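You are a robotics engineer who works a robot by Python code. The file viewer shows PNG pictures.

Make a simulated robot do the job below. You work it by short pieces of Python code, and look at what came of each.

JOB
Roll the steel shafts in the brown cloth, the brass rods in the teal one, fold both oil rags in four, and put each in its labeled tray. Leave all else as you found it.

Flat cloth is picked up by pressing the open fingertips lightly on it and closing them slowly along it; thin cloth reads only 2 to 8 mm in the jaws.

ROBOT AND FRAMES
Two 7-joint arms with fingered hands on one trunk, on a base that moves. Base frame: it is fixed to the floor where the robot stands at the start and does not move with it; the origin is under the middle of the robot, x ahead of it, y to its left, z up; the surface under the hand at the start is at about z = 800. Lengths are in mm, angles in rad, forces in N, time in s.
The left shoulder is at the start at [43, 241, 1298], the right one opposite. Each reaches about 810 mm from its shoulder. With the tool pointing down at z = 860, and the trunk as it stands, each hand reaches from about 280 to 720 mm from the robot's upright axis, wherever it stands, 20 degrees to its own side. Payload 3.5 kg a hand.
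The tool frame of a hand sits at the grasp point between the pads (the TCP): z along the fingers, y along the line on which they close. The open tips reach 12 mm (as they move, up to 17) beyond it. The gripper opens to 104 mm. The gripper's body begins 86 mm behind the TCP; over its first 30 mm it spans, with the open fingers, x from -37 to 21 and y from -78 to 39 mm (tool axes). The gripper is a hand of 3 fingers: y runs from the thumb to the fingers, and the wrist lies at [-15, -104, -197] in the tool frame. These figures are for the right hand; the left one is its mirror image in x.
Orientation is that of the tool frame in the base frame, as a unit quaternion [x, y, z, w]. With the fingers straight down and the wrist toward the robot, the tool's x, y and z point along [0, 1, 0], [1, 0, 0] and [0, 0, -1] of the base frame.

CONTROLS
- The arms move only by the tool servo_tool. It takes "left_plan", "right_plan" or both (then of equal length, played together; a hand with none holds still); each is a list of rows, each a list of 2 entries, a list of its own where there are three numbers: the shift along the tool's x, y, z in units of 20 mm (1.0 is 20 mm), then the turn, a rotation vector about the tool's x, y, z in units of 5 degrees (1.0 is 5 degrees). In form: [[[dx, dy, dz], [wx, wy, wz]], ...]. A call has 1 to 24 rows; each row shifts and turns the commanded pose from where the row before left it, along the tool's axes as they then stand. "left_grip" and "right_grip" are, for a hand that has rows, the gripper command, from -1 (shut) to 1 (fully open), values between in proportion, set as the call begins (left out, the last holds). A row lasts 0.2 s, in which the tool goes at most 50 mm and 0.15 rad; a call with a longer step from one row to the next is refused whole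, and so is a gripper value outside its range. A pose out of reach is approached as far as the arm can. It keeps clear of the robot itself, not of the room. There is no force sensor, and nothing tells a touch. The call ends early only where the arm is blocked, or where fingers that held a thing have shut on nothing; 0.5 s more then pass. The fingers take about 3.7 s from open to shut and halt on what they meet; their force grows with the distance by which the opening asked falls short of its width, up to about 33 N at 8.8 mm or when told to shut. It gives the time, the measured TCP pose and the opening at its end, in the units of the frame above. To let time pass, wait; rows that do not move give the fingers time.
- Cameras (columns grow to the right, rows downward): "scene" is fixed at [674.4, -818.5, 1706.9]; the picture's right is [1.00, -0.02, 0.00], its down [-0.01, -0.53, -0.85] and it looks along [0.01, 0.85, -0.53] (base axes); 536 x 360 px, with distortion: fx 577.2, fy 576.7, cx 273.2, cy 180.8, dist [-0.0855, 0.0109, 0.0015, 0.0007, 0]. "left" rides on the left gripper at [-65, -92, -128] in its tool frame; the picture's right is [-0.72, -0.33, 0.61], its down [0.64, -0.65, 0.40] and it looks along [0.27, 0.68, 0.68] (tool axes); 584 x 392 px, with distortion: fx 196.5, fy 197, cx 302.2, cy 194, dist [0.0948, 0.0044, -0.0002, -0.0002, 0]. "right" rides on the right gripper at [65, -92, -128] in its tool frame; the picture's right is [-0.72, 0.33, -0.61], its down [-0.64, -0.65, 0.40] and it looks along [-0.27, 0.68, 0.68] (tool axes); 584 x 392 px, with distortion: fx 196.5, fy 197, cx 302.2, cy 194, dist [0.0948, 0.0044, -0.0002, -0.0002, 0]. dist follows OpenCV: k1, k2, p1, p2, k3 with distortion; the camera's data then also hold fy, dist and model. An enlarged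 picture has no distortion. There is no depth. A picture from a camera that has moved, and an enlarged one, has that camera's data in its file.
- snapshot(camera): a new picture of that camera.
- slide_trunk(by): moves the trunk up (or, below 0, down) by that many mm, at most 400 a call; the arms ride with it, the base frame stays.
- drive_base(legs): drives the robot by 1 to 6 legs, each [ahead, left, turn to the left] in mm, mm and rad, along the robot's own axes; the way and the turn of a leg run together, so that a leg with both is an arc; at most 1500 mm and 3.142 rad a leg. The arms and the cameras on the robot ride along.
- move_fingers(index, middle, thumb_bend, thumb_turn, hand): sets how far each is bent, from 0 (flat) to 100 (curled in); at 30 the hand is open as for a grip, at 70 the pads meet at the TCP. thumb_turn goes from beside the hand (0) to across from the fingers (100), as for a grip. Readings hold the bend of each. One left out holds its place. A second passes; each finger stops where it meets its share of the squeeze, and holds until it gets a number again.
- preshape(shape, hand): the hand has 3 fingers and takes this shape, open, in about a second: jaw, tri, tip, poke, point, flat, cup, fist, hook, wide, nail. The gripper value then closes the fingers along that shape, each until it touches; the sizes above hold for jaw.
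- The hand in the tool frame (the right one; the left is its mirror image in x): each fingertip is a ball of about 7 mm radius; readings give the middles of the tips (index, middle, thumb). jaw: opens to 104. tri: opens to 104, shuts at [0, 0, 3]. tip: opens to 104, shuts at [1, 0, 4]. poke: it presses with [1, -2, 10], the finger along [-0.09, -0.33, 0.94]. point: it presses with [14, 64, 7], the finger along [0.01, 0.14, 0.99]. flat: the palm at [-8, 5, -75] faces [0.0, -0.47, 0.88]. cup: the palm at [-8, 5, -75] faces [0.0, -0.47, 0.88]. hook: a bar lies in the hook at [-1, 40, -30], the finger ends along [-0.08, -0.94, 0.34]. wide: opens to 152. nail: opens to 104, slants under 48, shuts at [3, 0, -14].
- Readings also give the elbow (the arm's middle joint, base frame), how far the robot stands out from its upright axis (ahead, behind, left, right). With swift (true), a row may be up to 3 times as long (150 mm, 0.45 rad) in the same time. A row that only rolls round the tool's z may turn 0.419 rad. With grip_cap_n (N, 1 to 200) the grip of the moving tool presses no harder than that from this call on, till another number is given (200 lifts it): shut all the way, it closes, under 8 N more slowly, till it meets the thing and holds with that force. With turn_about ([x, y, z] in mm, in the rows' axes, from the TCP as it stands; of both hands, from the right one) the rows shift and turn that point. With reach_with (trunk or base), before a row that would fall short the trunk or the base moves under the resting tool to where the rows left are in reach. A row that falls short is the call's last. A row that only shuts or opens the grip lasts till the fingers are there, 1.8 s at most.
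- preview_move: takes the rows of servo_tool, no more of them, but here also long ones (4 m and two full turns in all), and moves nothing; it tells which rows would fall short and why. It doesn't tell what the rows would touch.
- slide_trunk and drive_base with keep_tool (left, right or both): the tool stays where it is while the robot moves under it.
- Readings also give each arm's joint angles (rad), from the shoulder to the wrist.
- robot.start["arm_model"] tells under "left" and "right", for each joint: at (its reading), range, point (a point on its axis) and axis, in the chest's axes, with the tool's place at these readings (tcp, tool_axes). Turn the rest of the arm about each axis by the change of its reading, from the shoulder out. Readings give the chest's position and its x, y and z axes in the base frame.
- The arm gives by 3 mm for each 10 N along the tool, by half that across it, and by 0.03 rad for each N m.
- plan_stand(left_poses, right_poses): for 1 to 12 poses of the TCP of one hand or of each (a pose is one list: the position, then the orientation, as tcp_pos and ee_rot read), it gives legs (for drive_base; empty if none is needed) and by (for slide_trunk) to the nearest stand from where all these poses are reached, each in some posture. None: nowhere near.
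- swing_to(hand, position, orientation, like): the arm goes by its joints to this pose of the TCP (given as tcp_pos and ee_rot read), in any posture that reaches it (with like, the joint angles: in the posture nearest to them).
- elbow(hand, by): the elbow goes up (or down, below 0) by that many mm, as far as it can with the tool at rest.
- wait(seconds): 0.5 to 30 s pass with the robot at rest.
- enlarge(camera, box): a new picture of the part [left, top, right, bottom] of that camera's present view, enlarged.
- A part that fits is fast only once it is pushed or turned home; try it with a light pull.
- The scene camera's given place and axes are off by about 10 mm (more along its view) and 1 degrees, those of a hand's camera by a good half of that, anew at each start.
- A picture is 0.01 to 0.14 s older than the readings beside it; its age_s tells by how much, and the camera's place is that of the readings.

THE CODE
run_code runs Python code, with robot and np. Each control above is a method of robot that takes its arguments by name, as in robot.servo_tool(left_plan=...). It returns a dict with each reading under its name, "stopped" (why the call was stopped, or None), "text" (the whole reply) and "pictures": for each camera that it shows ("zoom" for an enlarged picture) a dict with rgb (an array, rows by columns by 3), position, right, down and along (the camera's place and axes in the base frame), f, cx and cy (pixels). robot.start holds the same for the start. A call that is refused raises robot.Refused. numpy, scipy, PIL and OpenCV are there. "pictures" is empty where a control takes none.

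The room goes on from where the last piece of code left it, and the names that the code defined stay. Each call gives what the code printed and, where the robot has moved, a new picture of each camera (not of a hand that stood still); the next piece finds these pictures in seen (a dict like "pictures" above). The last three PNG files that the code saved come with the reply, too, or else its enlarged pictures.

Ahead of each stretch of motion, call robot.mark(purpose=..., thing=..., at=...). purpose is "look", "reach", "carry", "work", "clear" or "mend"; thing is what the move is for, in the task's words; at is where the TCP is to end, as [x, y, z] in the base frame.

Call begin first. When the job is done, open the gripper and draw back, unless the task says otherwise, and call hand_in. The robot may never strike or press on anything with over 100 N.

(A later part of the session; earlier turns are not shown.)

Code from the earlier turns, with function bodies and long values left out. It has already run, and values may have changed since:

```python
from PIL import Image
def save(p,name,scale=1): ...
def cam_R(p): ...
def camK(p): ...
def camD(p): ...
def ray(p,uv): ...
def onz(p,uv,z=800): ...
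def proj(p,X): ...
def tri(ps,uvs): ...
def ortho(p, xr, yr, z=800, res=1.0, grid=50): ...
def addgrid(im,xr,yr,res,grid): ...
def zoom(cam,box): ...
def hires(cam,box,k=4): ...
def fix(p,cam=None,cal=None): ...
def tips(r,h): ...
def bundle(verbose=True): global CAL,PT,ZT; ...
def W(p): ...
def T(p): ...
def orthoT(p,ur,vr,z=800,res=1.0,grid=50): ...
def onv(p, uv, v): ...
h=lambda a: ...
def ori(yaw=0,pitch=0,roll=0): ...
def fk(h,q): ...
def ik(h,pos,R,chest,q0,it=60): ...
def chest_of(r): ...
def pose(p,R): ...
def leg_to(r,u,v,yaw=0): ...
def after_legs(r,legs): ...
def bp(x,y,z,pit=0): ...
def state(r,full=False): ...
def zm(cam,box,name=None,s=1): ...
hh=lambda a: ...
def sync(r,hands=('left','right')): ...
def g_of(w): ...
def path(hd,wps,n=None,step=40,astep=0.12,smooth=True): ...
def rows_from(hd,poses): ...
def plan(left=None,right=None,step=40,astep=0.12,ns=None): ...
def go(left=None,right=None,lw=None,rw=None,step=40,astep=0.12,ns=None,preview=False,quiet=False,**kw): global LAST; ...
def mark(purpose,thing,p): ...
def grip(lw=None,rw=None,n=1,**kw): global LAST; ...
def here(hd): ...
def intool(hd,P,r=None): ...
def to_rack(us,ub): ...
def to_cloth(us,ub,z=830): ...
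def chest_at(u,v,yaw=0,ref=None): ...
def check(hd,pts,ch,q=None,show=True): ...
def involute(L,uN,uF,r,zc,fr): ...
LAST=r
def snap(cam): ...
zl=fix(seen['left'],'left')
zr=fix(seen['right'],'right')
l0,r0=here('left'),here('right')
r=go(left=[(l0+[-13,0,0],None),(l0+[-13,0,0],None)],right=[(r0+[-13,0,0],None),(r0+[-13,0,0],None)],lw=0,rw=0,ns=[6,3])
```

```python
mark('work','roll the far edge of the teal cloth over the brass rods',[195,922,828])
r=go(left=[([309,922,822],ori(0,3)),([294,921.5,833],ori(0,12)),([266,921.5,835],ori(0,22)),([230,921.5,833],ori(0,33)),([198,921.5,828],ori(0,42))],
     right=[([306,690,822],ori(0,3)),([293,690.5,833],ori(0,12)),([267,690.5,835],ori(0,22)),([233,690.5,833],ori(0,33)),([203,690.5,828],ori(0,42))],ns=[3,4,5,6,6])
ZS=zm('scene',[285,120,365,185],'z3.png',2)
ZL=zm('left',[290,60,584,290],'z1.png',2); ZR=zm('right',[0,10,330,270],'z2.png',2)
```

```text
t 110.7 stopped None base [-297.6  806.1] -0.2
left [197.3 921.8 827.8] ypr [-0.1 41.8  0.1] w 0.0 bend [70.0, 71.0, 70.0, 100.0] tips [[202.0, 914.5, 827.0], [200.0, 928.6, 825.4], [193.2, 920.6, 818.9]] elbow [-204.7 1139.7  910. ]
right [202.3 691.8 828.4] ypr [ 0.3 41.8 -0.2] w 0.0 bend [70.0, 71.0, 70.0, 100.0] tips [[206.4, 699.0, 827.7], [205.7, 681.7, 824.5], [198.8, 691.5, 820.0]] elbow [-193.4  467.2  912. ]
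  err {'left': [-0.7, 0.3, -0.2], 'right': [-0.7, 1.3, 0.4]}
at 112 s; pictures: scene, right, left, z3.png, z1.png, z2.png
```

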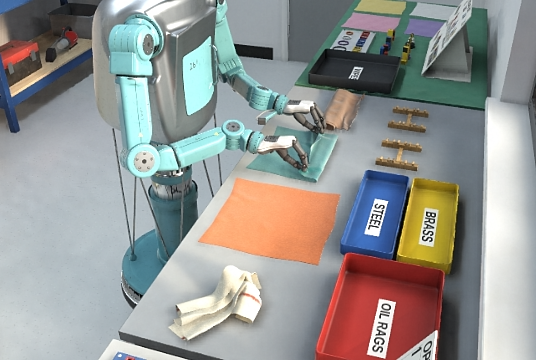

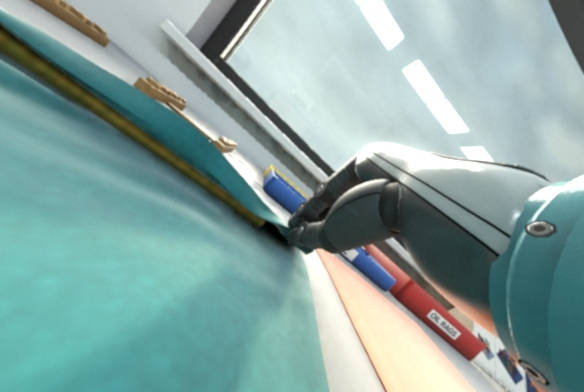

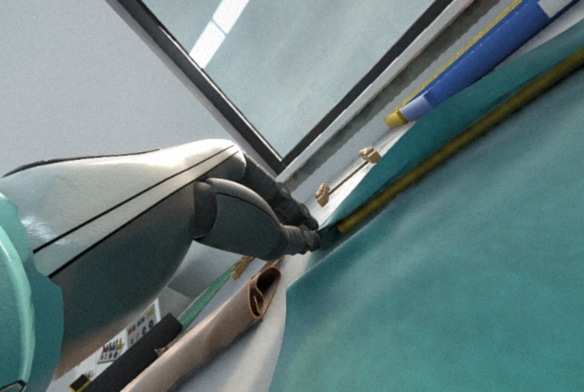

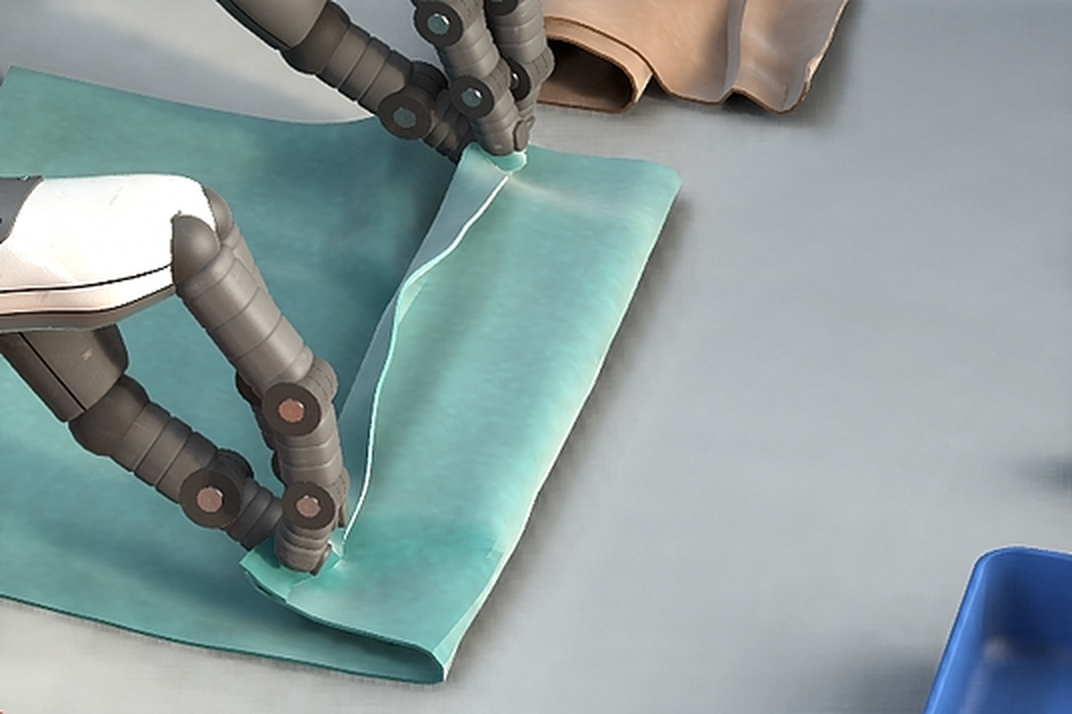

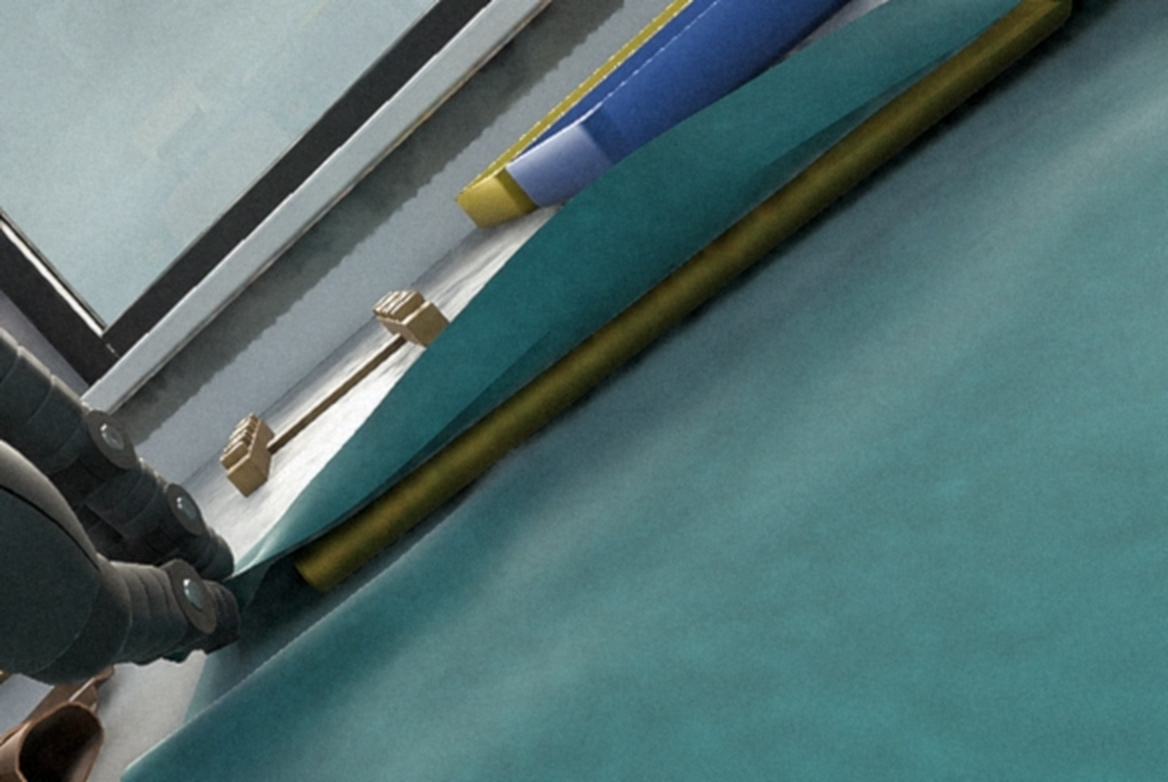

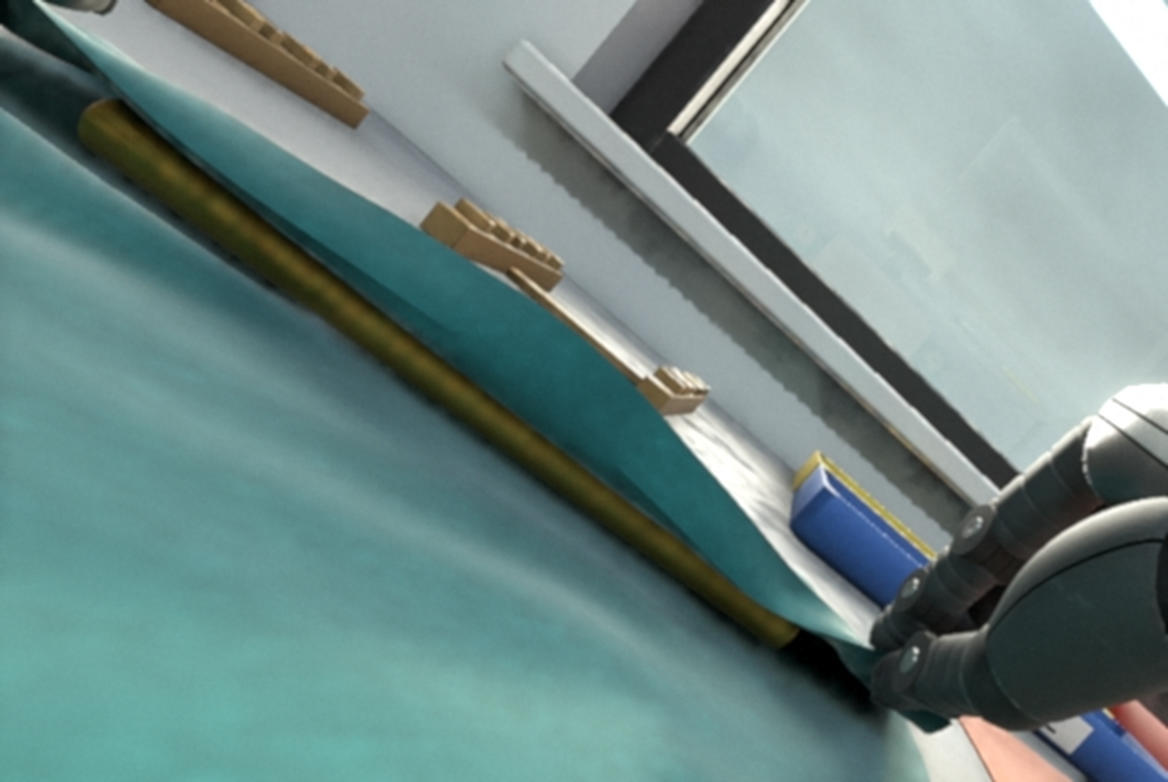

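```python
zs=fix(ZS);zl=fix(ZL);zr=fix(ZR)
print('fold',T(onz(zs,[(447,665),(505,565),(560,455),(620,320),(681,183)],809)))
for ps,uv in (([zl,zr],[(310,575),(92,122)]),([zl,zr],[(1052,5),(790,638)])):
    X,e=tri(ps,uv);print(T(X),e)
print('near corners',T(onz(zs,[(11,68)],801.5)))
```

```text
fold [[252.8 659.7 809. ]
 [255.4 711.5 809. ]
 [256.2 770.7 809. ]
 [255.3 847.4 809. ]
 [254.3 931.1 809. ]]
[208.  899.3 806.1] [1.0710157073874744, 1.0710157073876425]
[219.3 718.3 804.4] [0.308296976305767, 0.30829697630579755]
near corners [[ 41.4 953.7 801.5]]
at 112 s; pictures: none, as the robot has not moved
```

```python
mark('clear','far edge of the teal cloth',[160,925,850])
l0,r0=here('left'),here('right')
r=go(left=[(l0+[2,0,6],None)],right=[(r0+[2,0,6],None)],lw=38,rw=38,ns=[4],quiet=True)
mark('reach','near edge of the teal cloth',[60,930,810])
r=go(left=[([172,924,854],ori(0,34)),([100,929,852],ori(0,10)),([62,930,826],ori(0,0))],
     right=[([176,692,854],ori(0,34)),([95,694,852],ori(0,10)),([55,694,826],ori(0,0))],ns=[2,4,2])
zl=snap('left');zr=snap('right')
Image.fromarray(np.hstack([orthoT(zl,(0,280),(790,990),801,0.35,grid=20),orthoT(zr,(0,280),(630,830),801,0.35,grid=20)])).save('o1.png')
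ZS=zm('scene',[285,120,365,185],'z3.png',2)
```

```text
t 114.8 stopped None base [-297.6  806.1] -0.2
left [ 60.5 931.2 826.6] ypr [-0.1 -0.   0. ] w 39.3 bend [55.0, 56.0, 55.0, 100.0] tips [[86.7, 925.1, 823.2], [87.1, 942.4, 823.7], [33.2, 930.1, 823.1]] elbow [-206.3 1144.5  912. ]
right [ 53.9 695.  826.5] ypr [ 0.3 -0.1 -0.2] w 38.7 bend [56.0, 56.0, 55.0, 100.0] tips [[80.0, 701.9, 822.4], [80.2, 684.3, 821.9], [27.0, 694.6, 823.2]] elbow [-202.6  475.6  908. ]
  err {'left': [-1.5, 1.2, 0.6], 'right': [-1.1, 1.0, 0.5]}
at 115 s; pictures: scene, right, left, o1.png, z3.png
```

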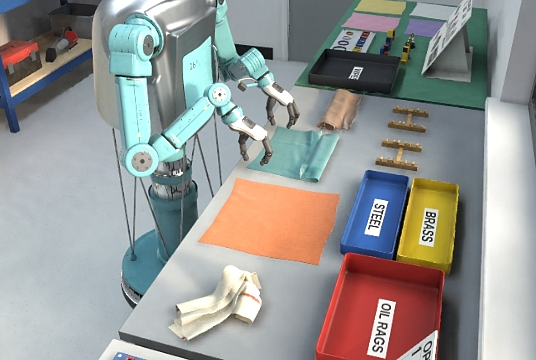

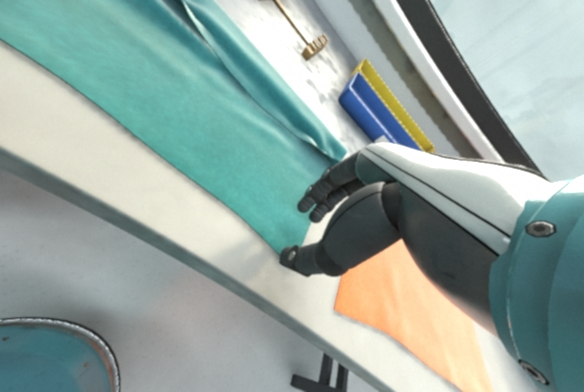

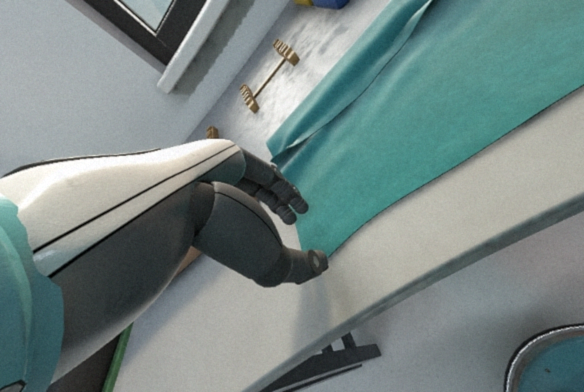

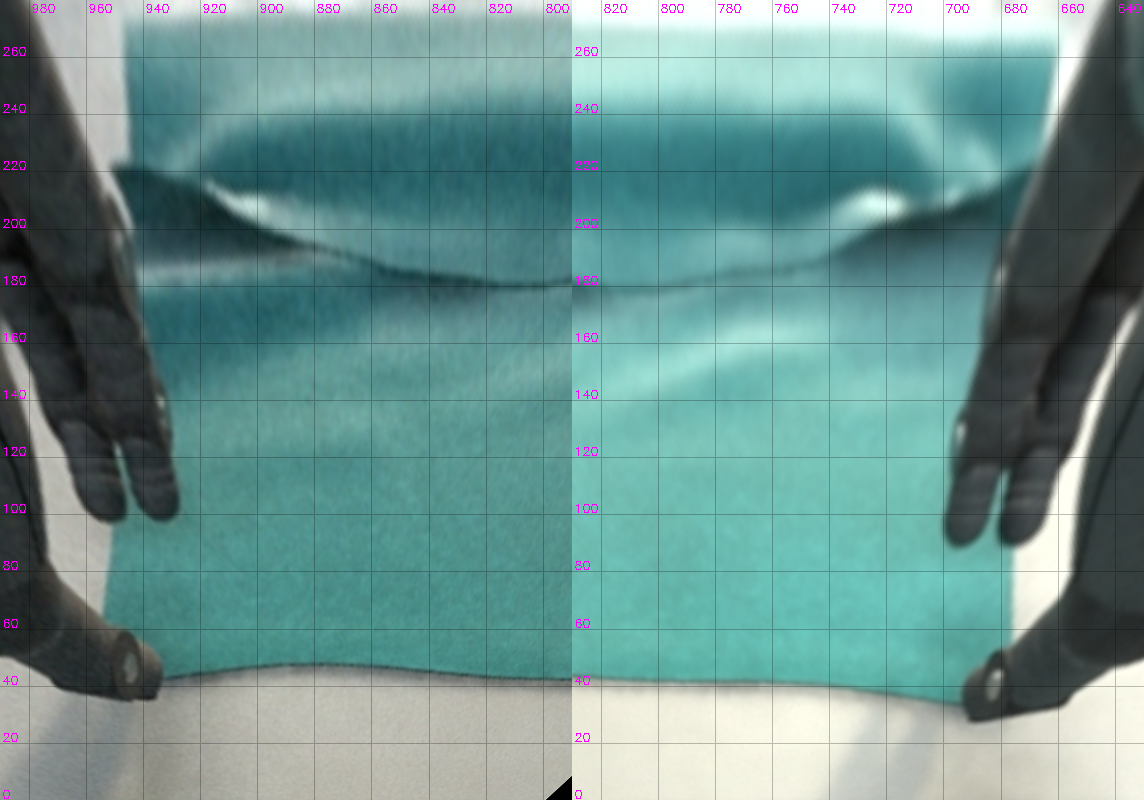

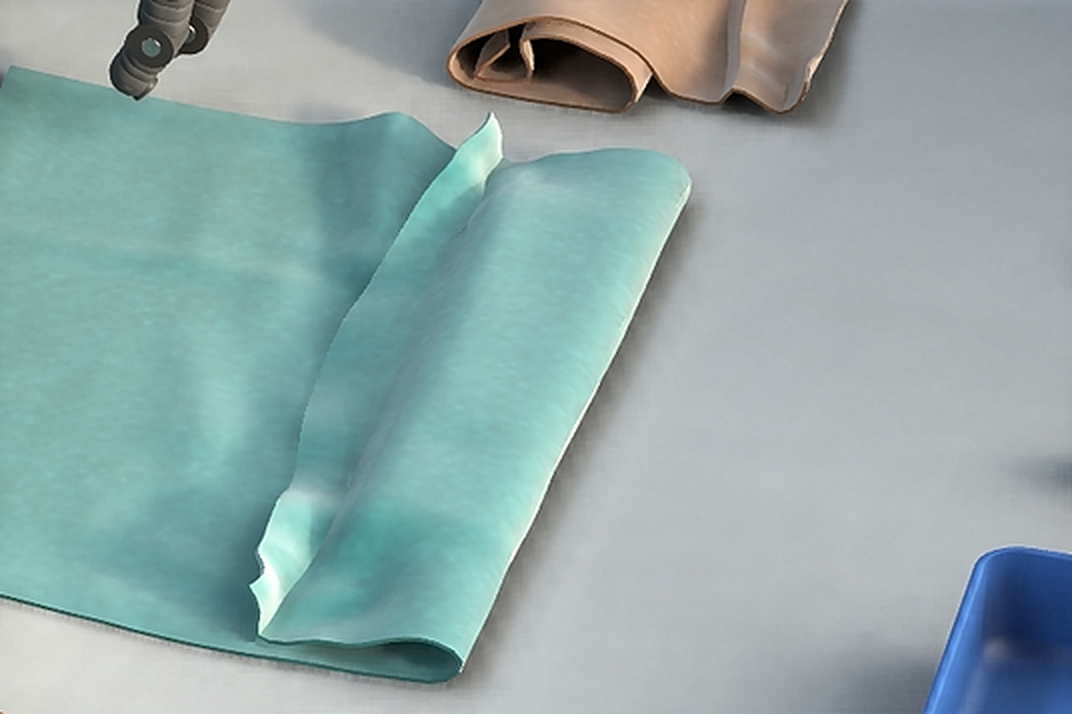

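```python
r=go(left=[([65.5,928,818],None),([65.5,928,809.6],None)],right=[([55.5,695.5,818],None),([55.5,695.5,809.6],None)],ns=[1,1],quiet=True)
mark('work','pinch the near edge of the teal cloth',[80,929,810])
l0,r0=here('left'),here('right')
r=go(left=[(l0+[14,0,-0.4],ori(0,-2)),(l0+[14,0,-0.4],None)],right=[(r0+[14,0,-0.4],ori(0,-2)),(r0+[14,0,-0.4],None)],lw=0,rw=0,ns=[7,3])
print(r['left_fingertips'],r['right_fingertips'])
ZS=zm('scene',[240,110,350,190],'z3.png',2)
ZL=zm('left',[220,140,400,300],'z1.png',2); ZR=zm('right',[210,140,390,300],'z2.png',2)
```

```text
t 118.1 stopped None base [-297.6  806.2] -0.2
left [ 79.1 928.2 812.5] ypr [ 0.1 -1.6 -0.1] w 0.0 bend [70.0, 71.0, 70.0, 100.0] tips [[81.8, 923.7, 808.5], [80.1, 935.8, 809.0], [68.2, 927.7, 809.1]] elbow [-192.4 1137.6  910. ]
right [ 68.8 697.1 812.7] ypr [ 0.2 -1.7  0.1] w 0.0 bend [70.0, 71.0, 70.0, 100.0] tips [[71.7, 703.4, 808.1], [70.4, 688.3, 809.1], [59.8, 697.8, 809.1]] elbow [-191.   478.6  908. ]
  err {'left': [-0.4, 0.2, 3.3], 'right': [-0.7, 1.6, 3.5]}
[[-4.5, 2.8, 3.9], [7.6, 1.1, 3.5], [-0.5, -10.8, 3.7]] [[6.3, 3.1, 4.5], [-8.8, 1.7, 3.5], [0.7, -8.9, 3.9]]
at 119 s; pictures: scene, right, left, z3.png, z1.png, z2.png
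```

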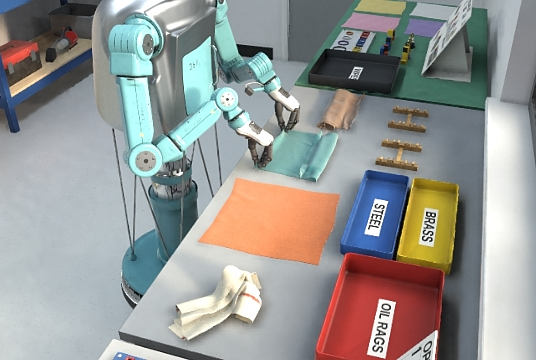

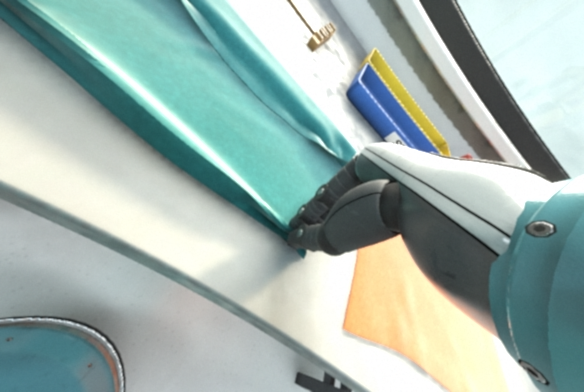

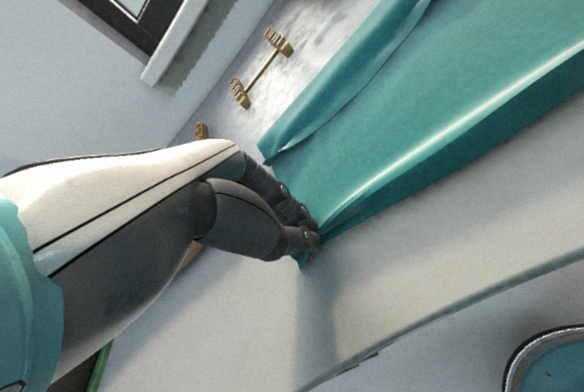

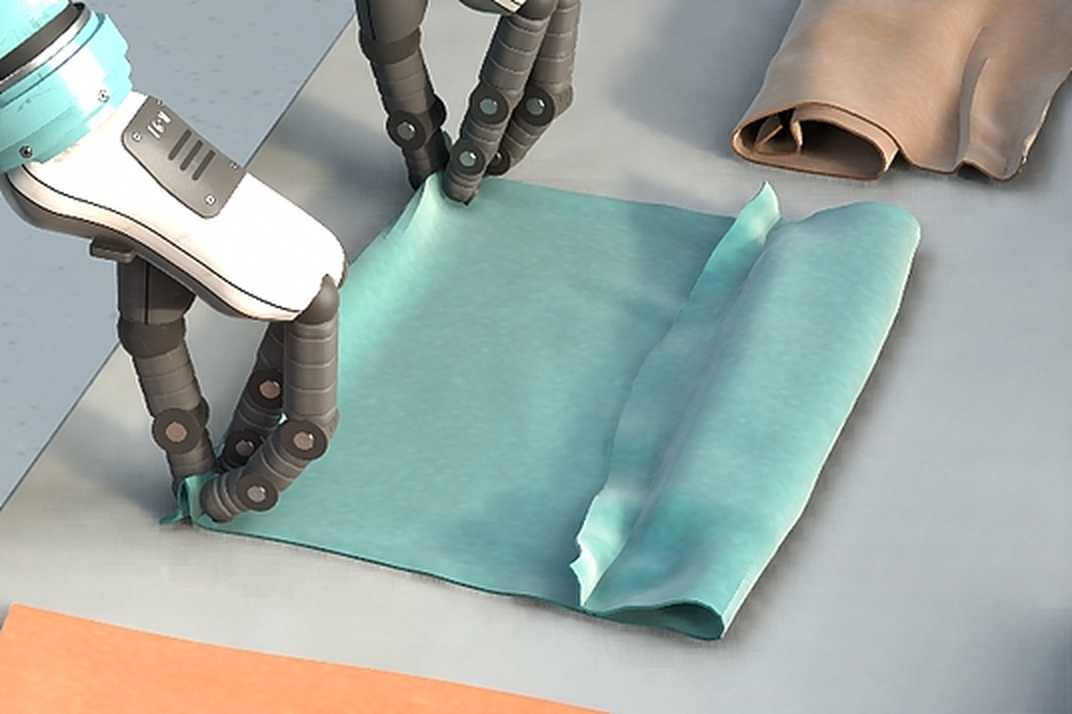

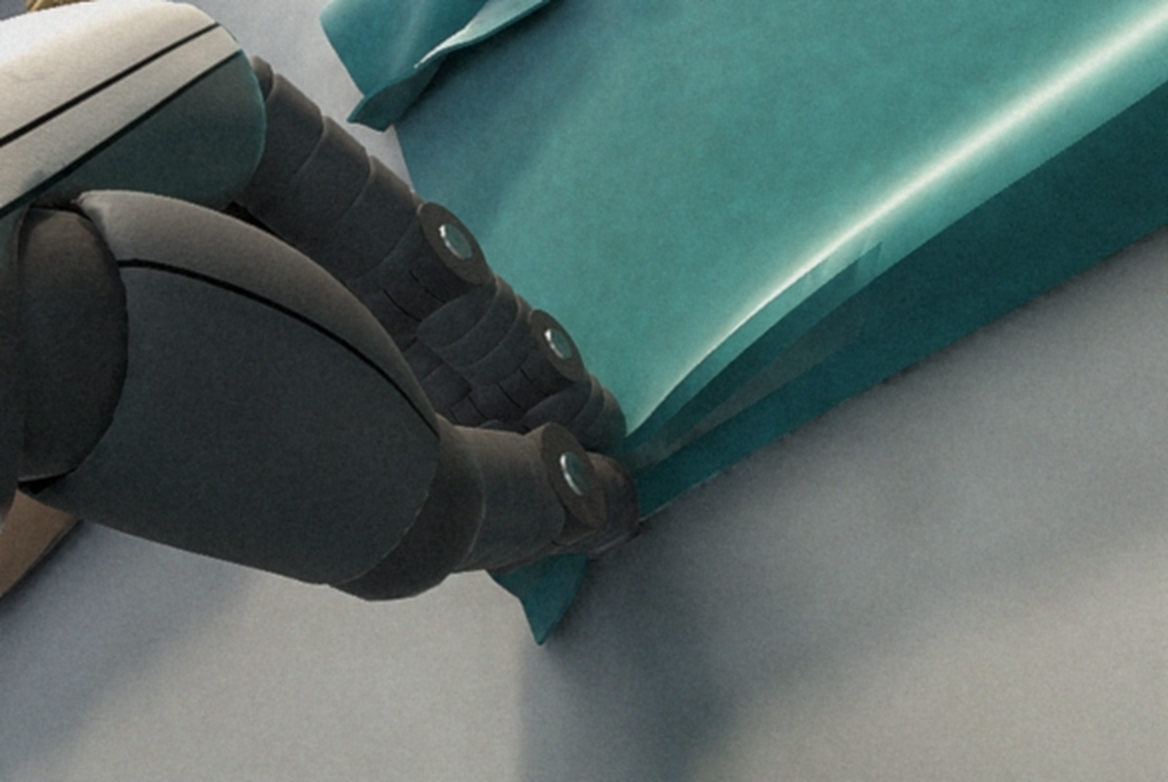

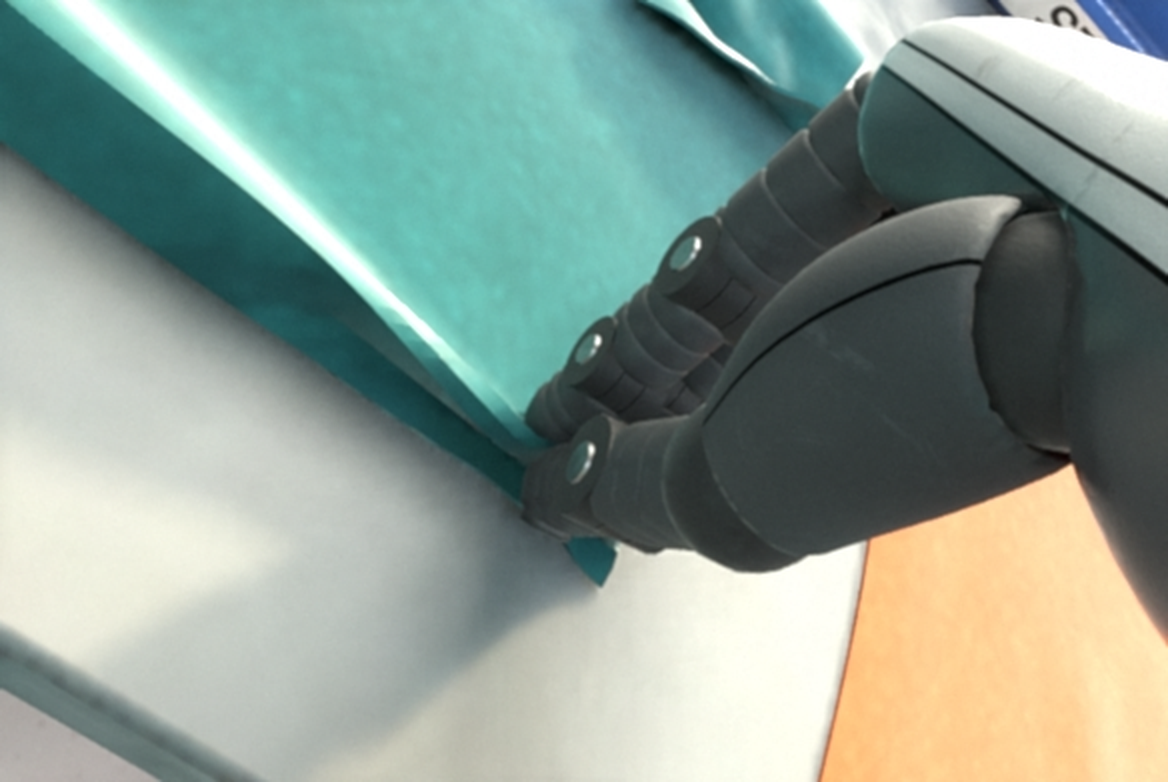

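```python
fr=[(160,.95),(135,.94),(110,.94),(85,.95),(60,.96),(35,.98),(12,.99)]
A=involute(141,211,243,10.5,811,fr);B=involute(153,220,246,10.5,811,fr);print(A,B)
pit=[4,9,8,3,-4,-8,-5]
mark('work','wind the near edge of the teal cloth over the brass rods',[312,928,816])
L=[([a[0],928,a[1]+4],ori(0,p)) for a,p in zip(A,pit)];Rr=[([b[0],696,b[1]+4],ori(0,p)) for b,p in zip(B,pit)]
r=go(left=L[:7],right=Rr[:7],ns=[3,3,3,3,3,3,3])
ZS=zm('scene',[290,105,390,200],'z3.png',2)
```

```text
[[ 85.  845.7]
 [115.7 891.5]
 [160.2 919.9]
 [210.7 928. ]
 [258.6 914.4]
 [296.4 883.6]
 [315.2 843.9]] [[ 83.3 849.6]
 [116.7 899.4]
 [165.3 930.5]
 [220.7 939.4]
 [273.4 924.4]
 [315.  890.4]
 [335.9 846.4]]
t 124.4 stopped None base [-297.6  806.1] -0.2
left [314.5 928.7 848. ] ypr [-0.  -4.9  0.1] w 0.0 bend [70.0, 71.0, 70.0, 100.0] tips [[317.1, 923.1, 843.9], [315.2, 935.2, 843.5], [304.1, 928.1, 844.9]] elbow [  -3.8 1090.1  996. ]
right [334.8 696.5 850.6] ypr [ 0.2 -5.2  0. ] w 0.0 bend [70.0, 71.0, 70.0, 100.0] tips [[337.5, 702.8, 845.8], [336.2, 687.7, 847.0], [325.6, 697.2, 847.5]] elbow [  12.2  536.5 1017. ]
  err {'left': [-0.8, 0.7, 0.1], 'right': [-1.0, 0.5, 0.2]}
at 125 s; pictures: scene, right, left, z3.png
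```

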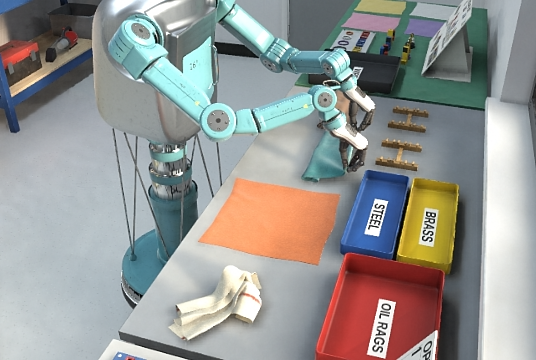

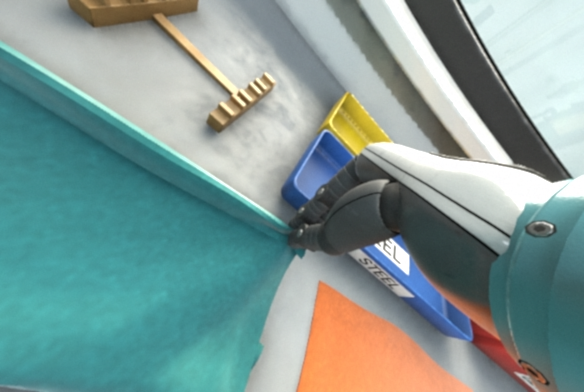

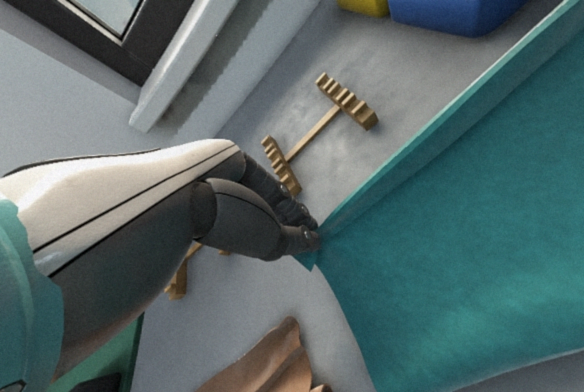

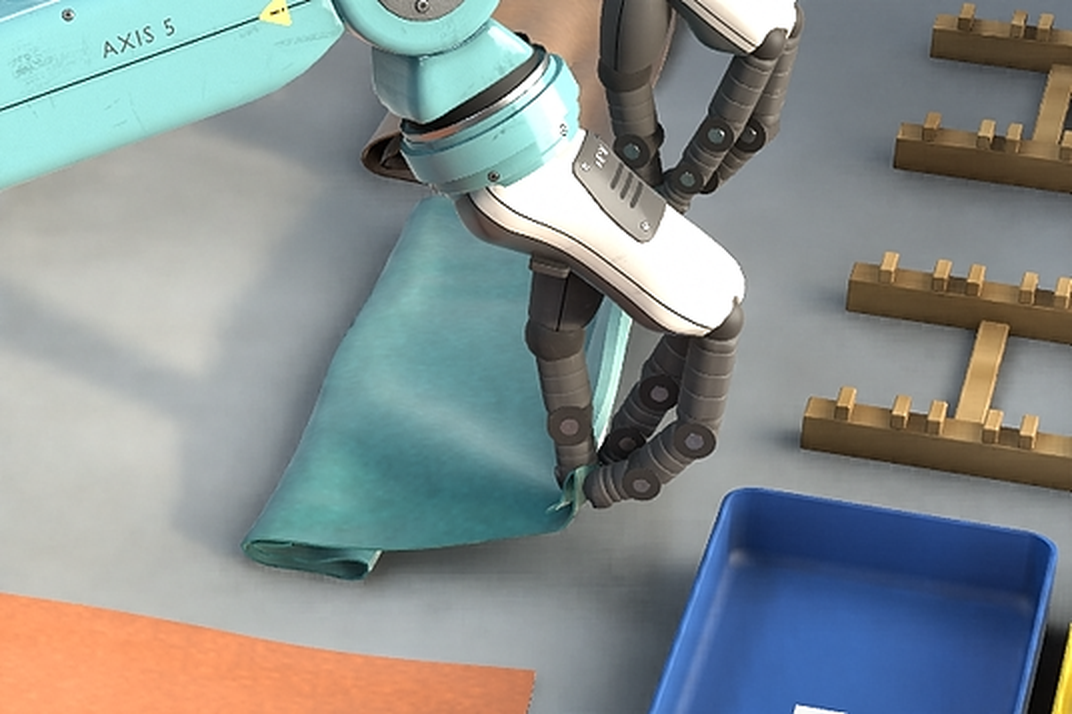

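```python
zs=fix(ZS); print('near fold',T(onz(zs,[(243,548),(300,440),(350,330),(415,215)],810)),'far',T(onz(zs,[(376,570)],809)))
r=go(left=[([316,928,828],ori(0,1)),([314,928,815.5],ori(0,4))],right=[([337,696,842],ori(0,-2)),([337,696,834],ori(0,2))],ns=[2,2],quiet=True)
mark('work','smooth the end of the teal cloth',[362,926,818])
r=go(left=[([338,926,816.5],ori(0,8)),([362,924,818],ori(0,10))],right=[([346,702,840],ori(0,12)),([372,716,850],ori(0,18))],lw=18,rw=18,ns=[4,3])
ZS=zm('scene',[290,105,400,200],'z3.png',2)
```

```text
near fold [[206.4 658.2 810. ]
 [206.7 740.9 810. ]
 [203.9 831.3 810. ]
 [205.9 936.  810. ]] far [[258.  660.2 809. ]]
t 131.6 stopped None base [-297.6  806.1] -0.2
left [361.1 925.3 818.3] ypr [ 0.1 10.  -0.1] w 17.1 bend [63.0, 63.0, 63.0, 100.0] tips [[377.4, 919.0, 817.4], [378.1, 935.7, 817.4], [344.8, 925.2, 812.7]] elbow [ -17.  1082.4  981. ]
right [371.2 716.7 850.1] ypr [-0.1 17.8 -0.1] w 17.1 bend [63.0, 63.0, 64.0, 100.0] tips [[387.8, 722.3, 851.1], [387.4, 706.2, 851.0], [356.0, 716.6, 841.6]] elbow [-13.4 537.2 986. ]
  err {'left': [-0.9, 1.3, 0.3], 'right': [-0.8, 0.7, 0.1]}
at 132 s; pictures: scene, right, left, z3.png
```

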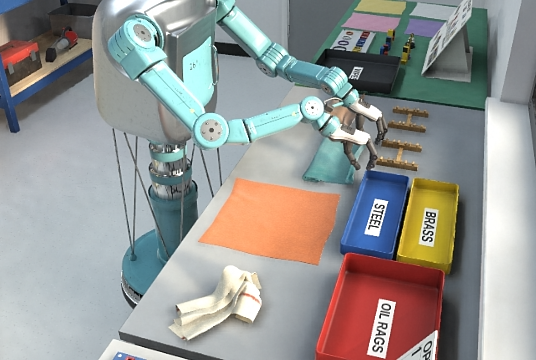

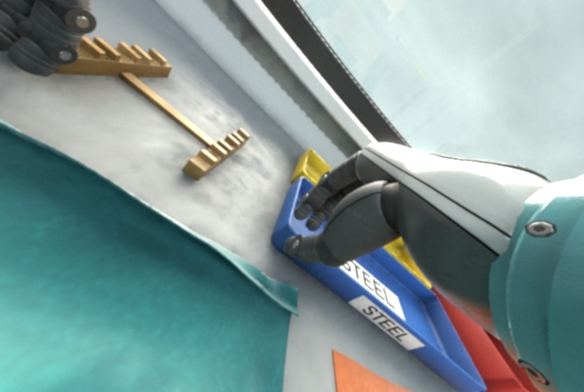

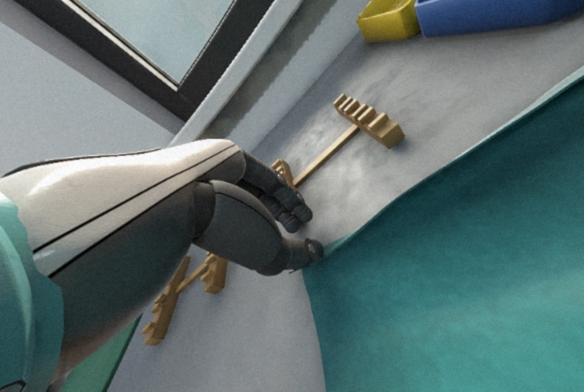

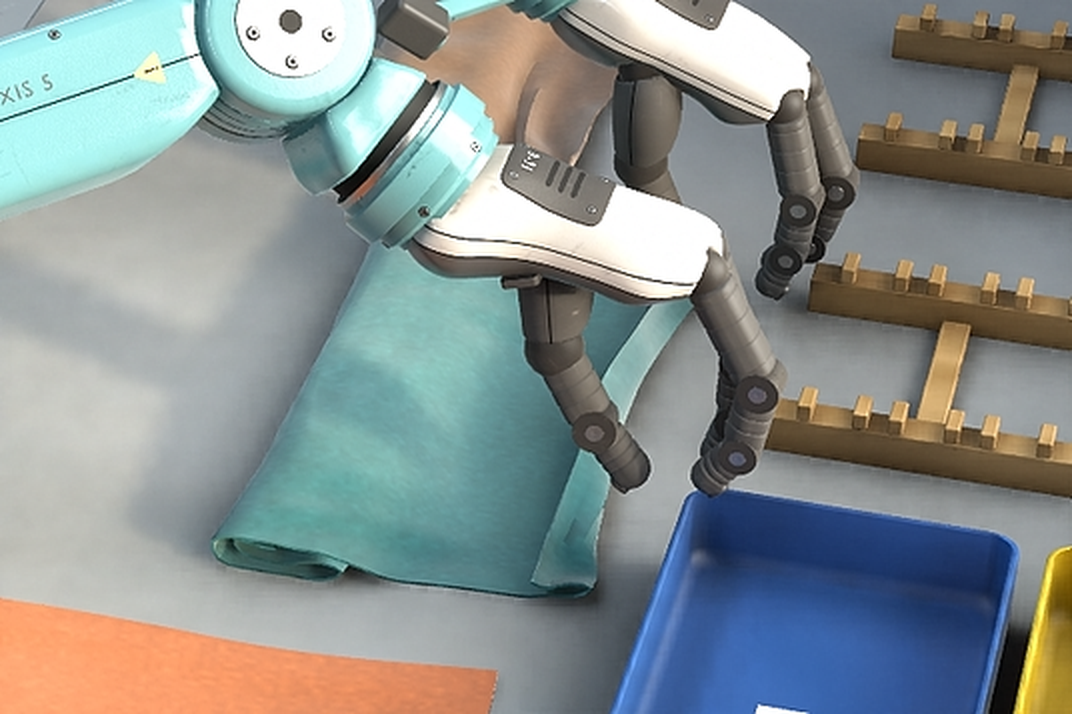

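```python
mark('reach','top of the teal roll',[189,877,821])
oL=ori(0,6,-12);oR=ori(0,6,12)
r=go(left=[([362,924,838],None),([335,912,866],ori(0,8,-4)),([240,884,866],oL),([192,877,848],oL)],right=[([360,718,864],None),([335,722,870],ori(0,10,4)),([240,737,866],oR),([192,741,848],oR)],lw=104,rw=104,ns=[2,3,5,4],quiet=True)
mark('work','roll the brass rods in the teal cloth',[121,877,820])
r=go(left=[([190,877,830],None),([189,877,820.5],None),([122,877,820],None)],right=[([190,741,830],None),([189,741,820.5],None),([122,741,820],None)],ns=[1,2,12])
ZS=zm('scene',[280,105,380,195],'z3.png',2)
ZS1=zm('scene',[288,160,333,192],'z2.png',2)
```

```text
t 138.3 stopped None base [-297.6  806.2] -0.2
left [119.9 878.5 819.8] ypr [  0.2   5.8 -11.8] w 100.8 bend [31.0, 31.0, 30.0, 97.0] tips [[178.2, 872.3, 823.9], [177.7, 888.5, 819.1], [60.5, 877.7, 811.3]] elbow [-171.2 1140.6  915. ]
right [120.4 741.5 818.8] ypr [-0.1  5.9 11.8] w 102.0 bend [31.0, 31.0, 30.0, 97.0] tips [[177.0, 748.2, 823.1], [177.1, 732.5, 818.2], [60.5, 742.6, 810.9]] elbow [-157.3  466.8  919. ]
  err {'left': [-2.1, 1.5, -0.2], 'right': [-1.6, 0.5, -1.2]}
at 139 s; pictures: scene, right, left, z3.png, z2.png
```

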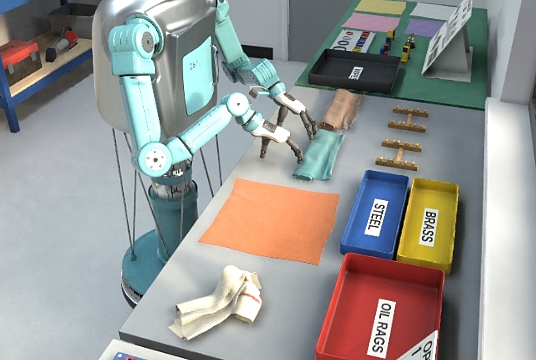

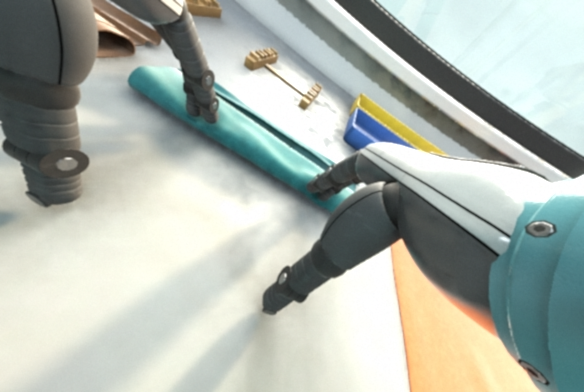

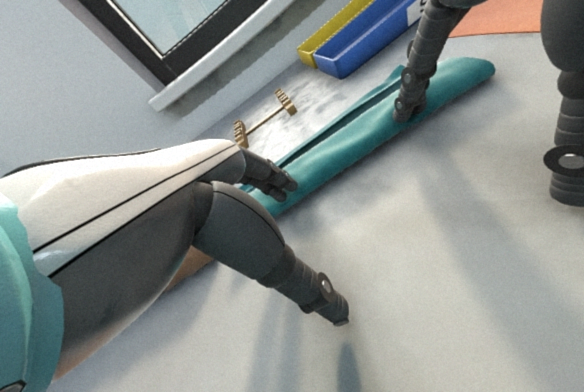

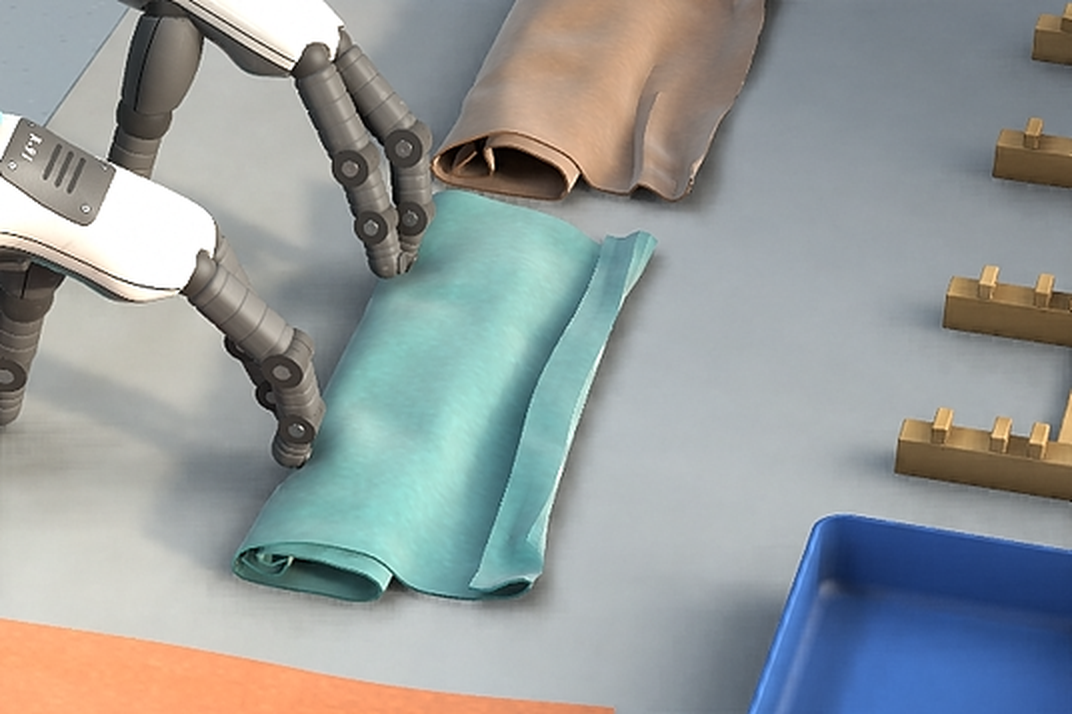

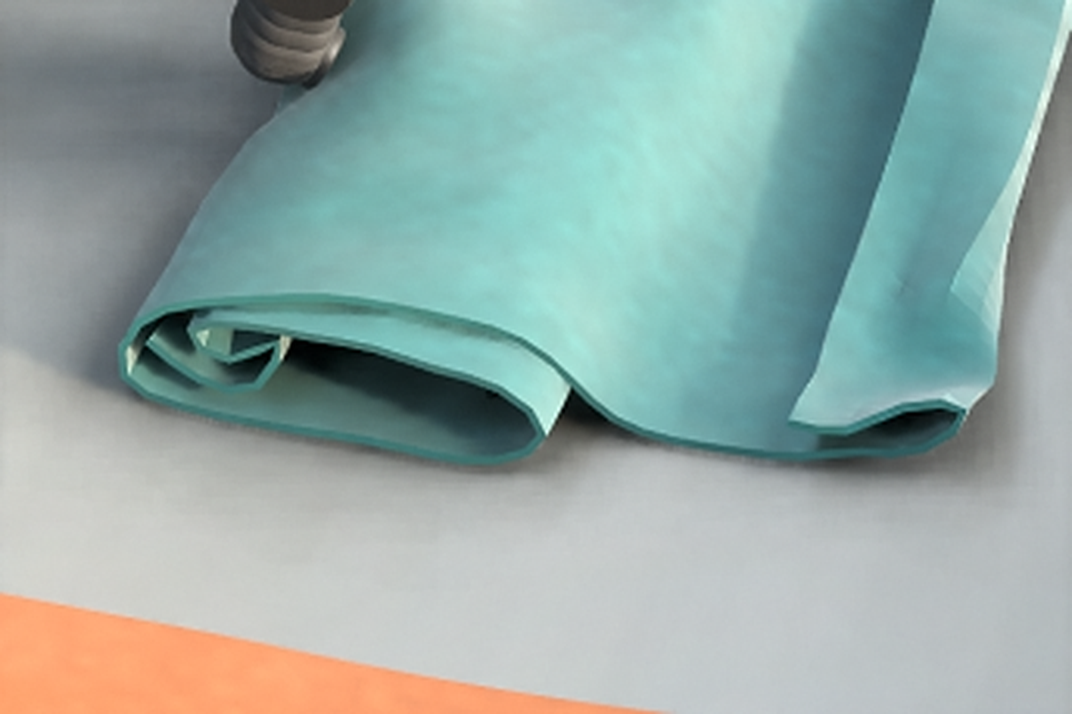

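```python
zs=fix(ZS)
print('hem edge',T(onz(zs,[(470,585),(505,480),(535,380),(575,315),(606,238)],806)))
print('apex',T(onz(zs,[(542,578),(565,460),(610,330),(657,235)],805)))
print('pack',T(onz(zs,[(232,563),(390,578),(437,200)],810)))
oL=ori(0,9,-8);oR=ori(0,9,8)
mark('work','smooth the end of the teal cloth',[322,892,818])
r=go(left=[([121,878,838],None),([170,886,860],ori(0,8,-10)),([250,892,852],oL),([264,892,836],None)],right=[([121,740,838],None),([170,732,860],ori(0,8,10)),([250,726,852],oR),([264,726,836],None)],lw=40,rw=40,ns=[2,3,4,3])
```

```text
hem edge [[262.5 678.  806. ]
 [257.7 752.3 806. ]
 [251.4 827.8 806. ]
 [254.9 882.4 806. ]
 [252.8 948.6 806. ]]
apex [[285.9 692.  805. ]
 [275.5 774.8 805. ]
 [270.4 876.6 805. ]
 [271.8 959.2 805. ]]
pack [[178.3 660.  810. ]
 [235.3 667.7 810. ]
 [180.7 952.1 810. ]]
t 141.5 stopped None base [-297.6  806.1] -0.2
left [262.5 893.2 836.2] ypr [-0.1  8.8 -8. ] w 41.4 bend [55.0, 55.0, 54.0, 100.0] tips [[289.5, 886.5, 838.7], [289.7, 903.5, 835.2], [235.8, 892.5, 828.9]] elbow [ -77.7 1111.3  942. ]
right [262.8 727.  835.8] ypr [0.  8.8 8. ] w 39.6 bend [54.0, 55.0, 55.0, 100.0] tips [[289.8, 734.1, 836.4], [290.2, 716.4, 834.6], [235.7, 727.6, 828.7]] elbow [-68.4 497.3 949. ]
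  err {'left': [-1.5, 1.2, 0.2], 'right': [-1.2, 1.0, -0.2]}
at 141 s; pictures: scene, right, left
```

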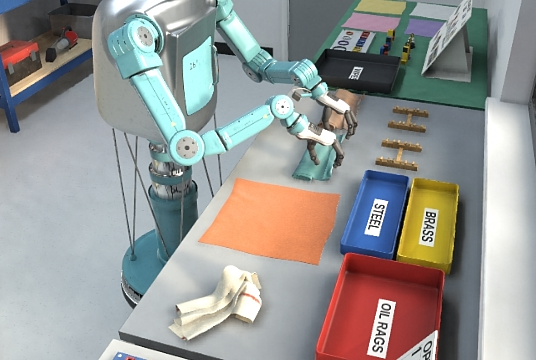

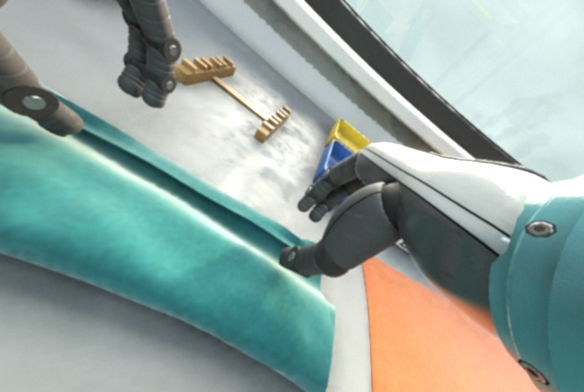

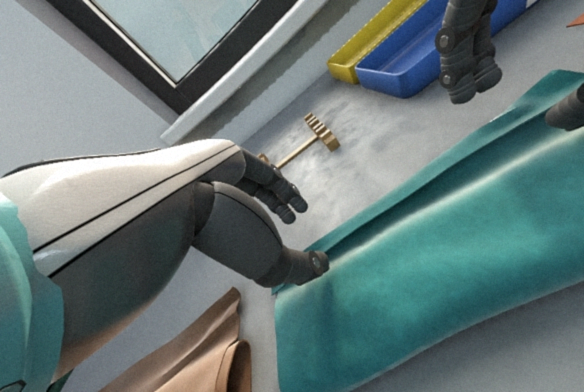

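```python
r=go(left=[([271,892,824],None),([276,892,817.8],None),([330,892,817.5],None),([340,892,826],None)],right=[([275,726,824],None),([280,726,818.2],None),([338,726,817.9],None),([344,728,828],None)],ns=[1,1,6,1])
ZS=zm('scene',[280,105,380,195],'z3.png',2)
```

```text
t 143.8 stopped None base [-297.6  806.1] -0.2
left [338.4 893.3 826.2] ypr [-0.1  8.8 -8. ] w 41.4 bend [55.0, 55.0, 54.0, 100.0] tips [[365.4, 886.6, 828.7], [365.6, 903.6, 825.2], [311.7, 892.6, 818.9]] elbow [ -29.4 1084.5  971. ]
right [342.4 728.8 828.4] ypr [0.  8.8 8. ] w 39.6 bend [54.0, 55.0, 55.0, 100.0] tips [[369.4, 735.9, 829.0], [369.8, 718.2, 827.2], [315.3, 729.4, 821.3]] elbow [-21.9 531.2 979. ]
  err {'left': [-1.6, 1.3, 0.2], 'right': [-1.6, 0.8, 0.4]}
at 144 s; pictures: scene, right, left, z3.png
```

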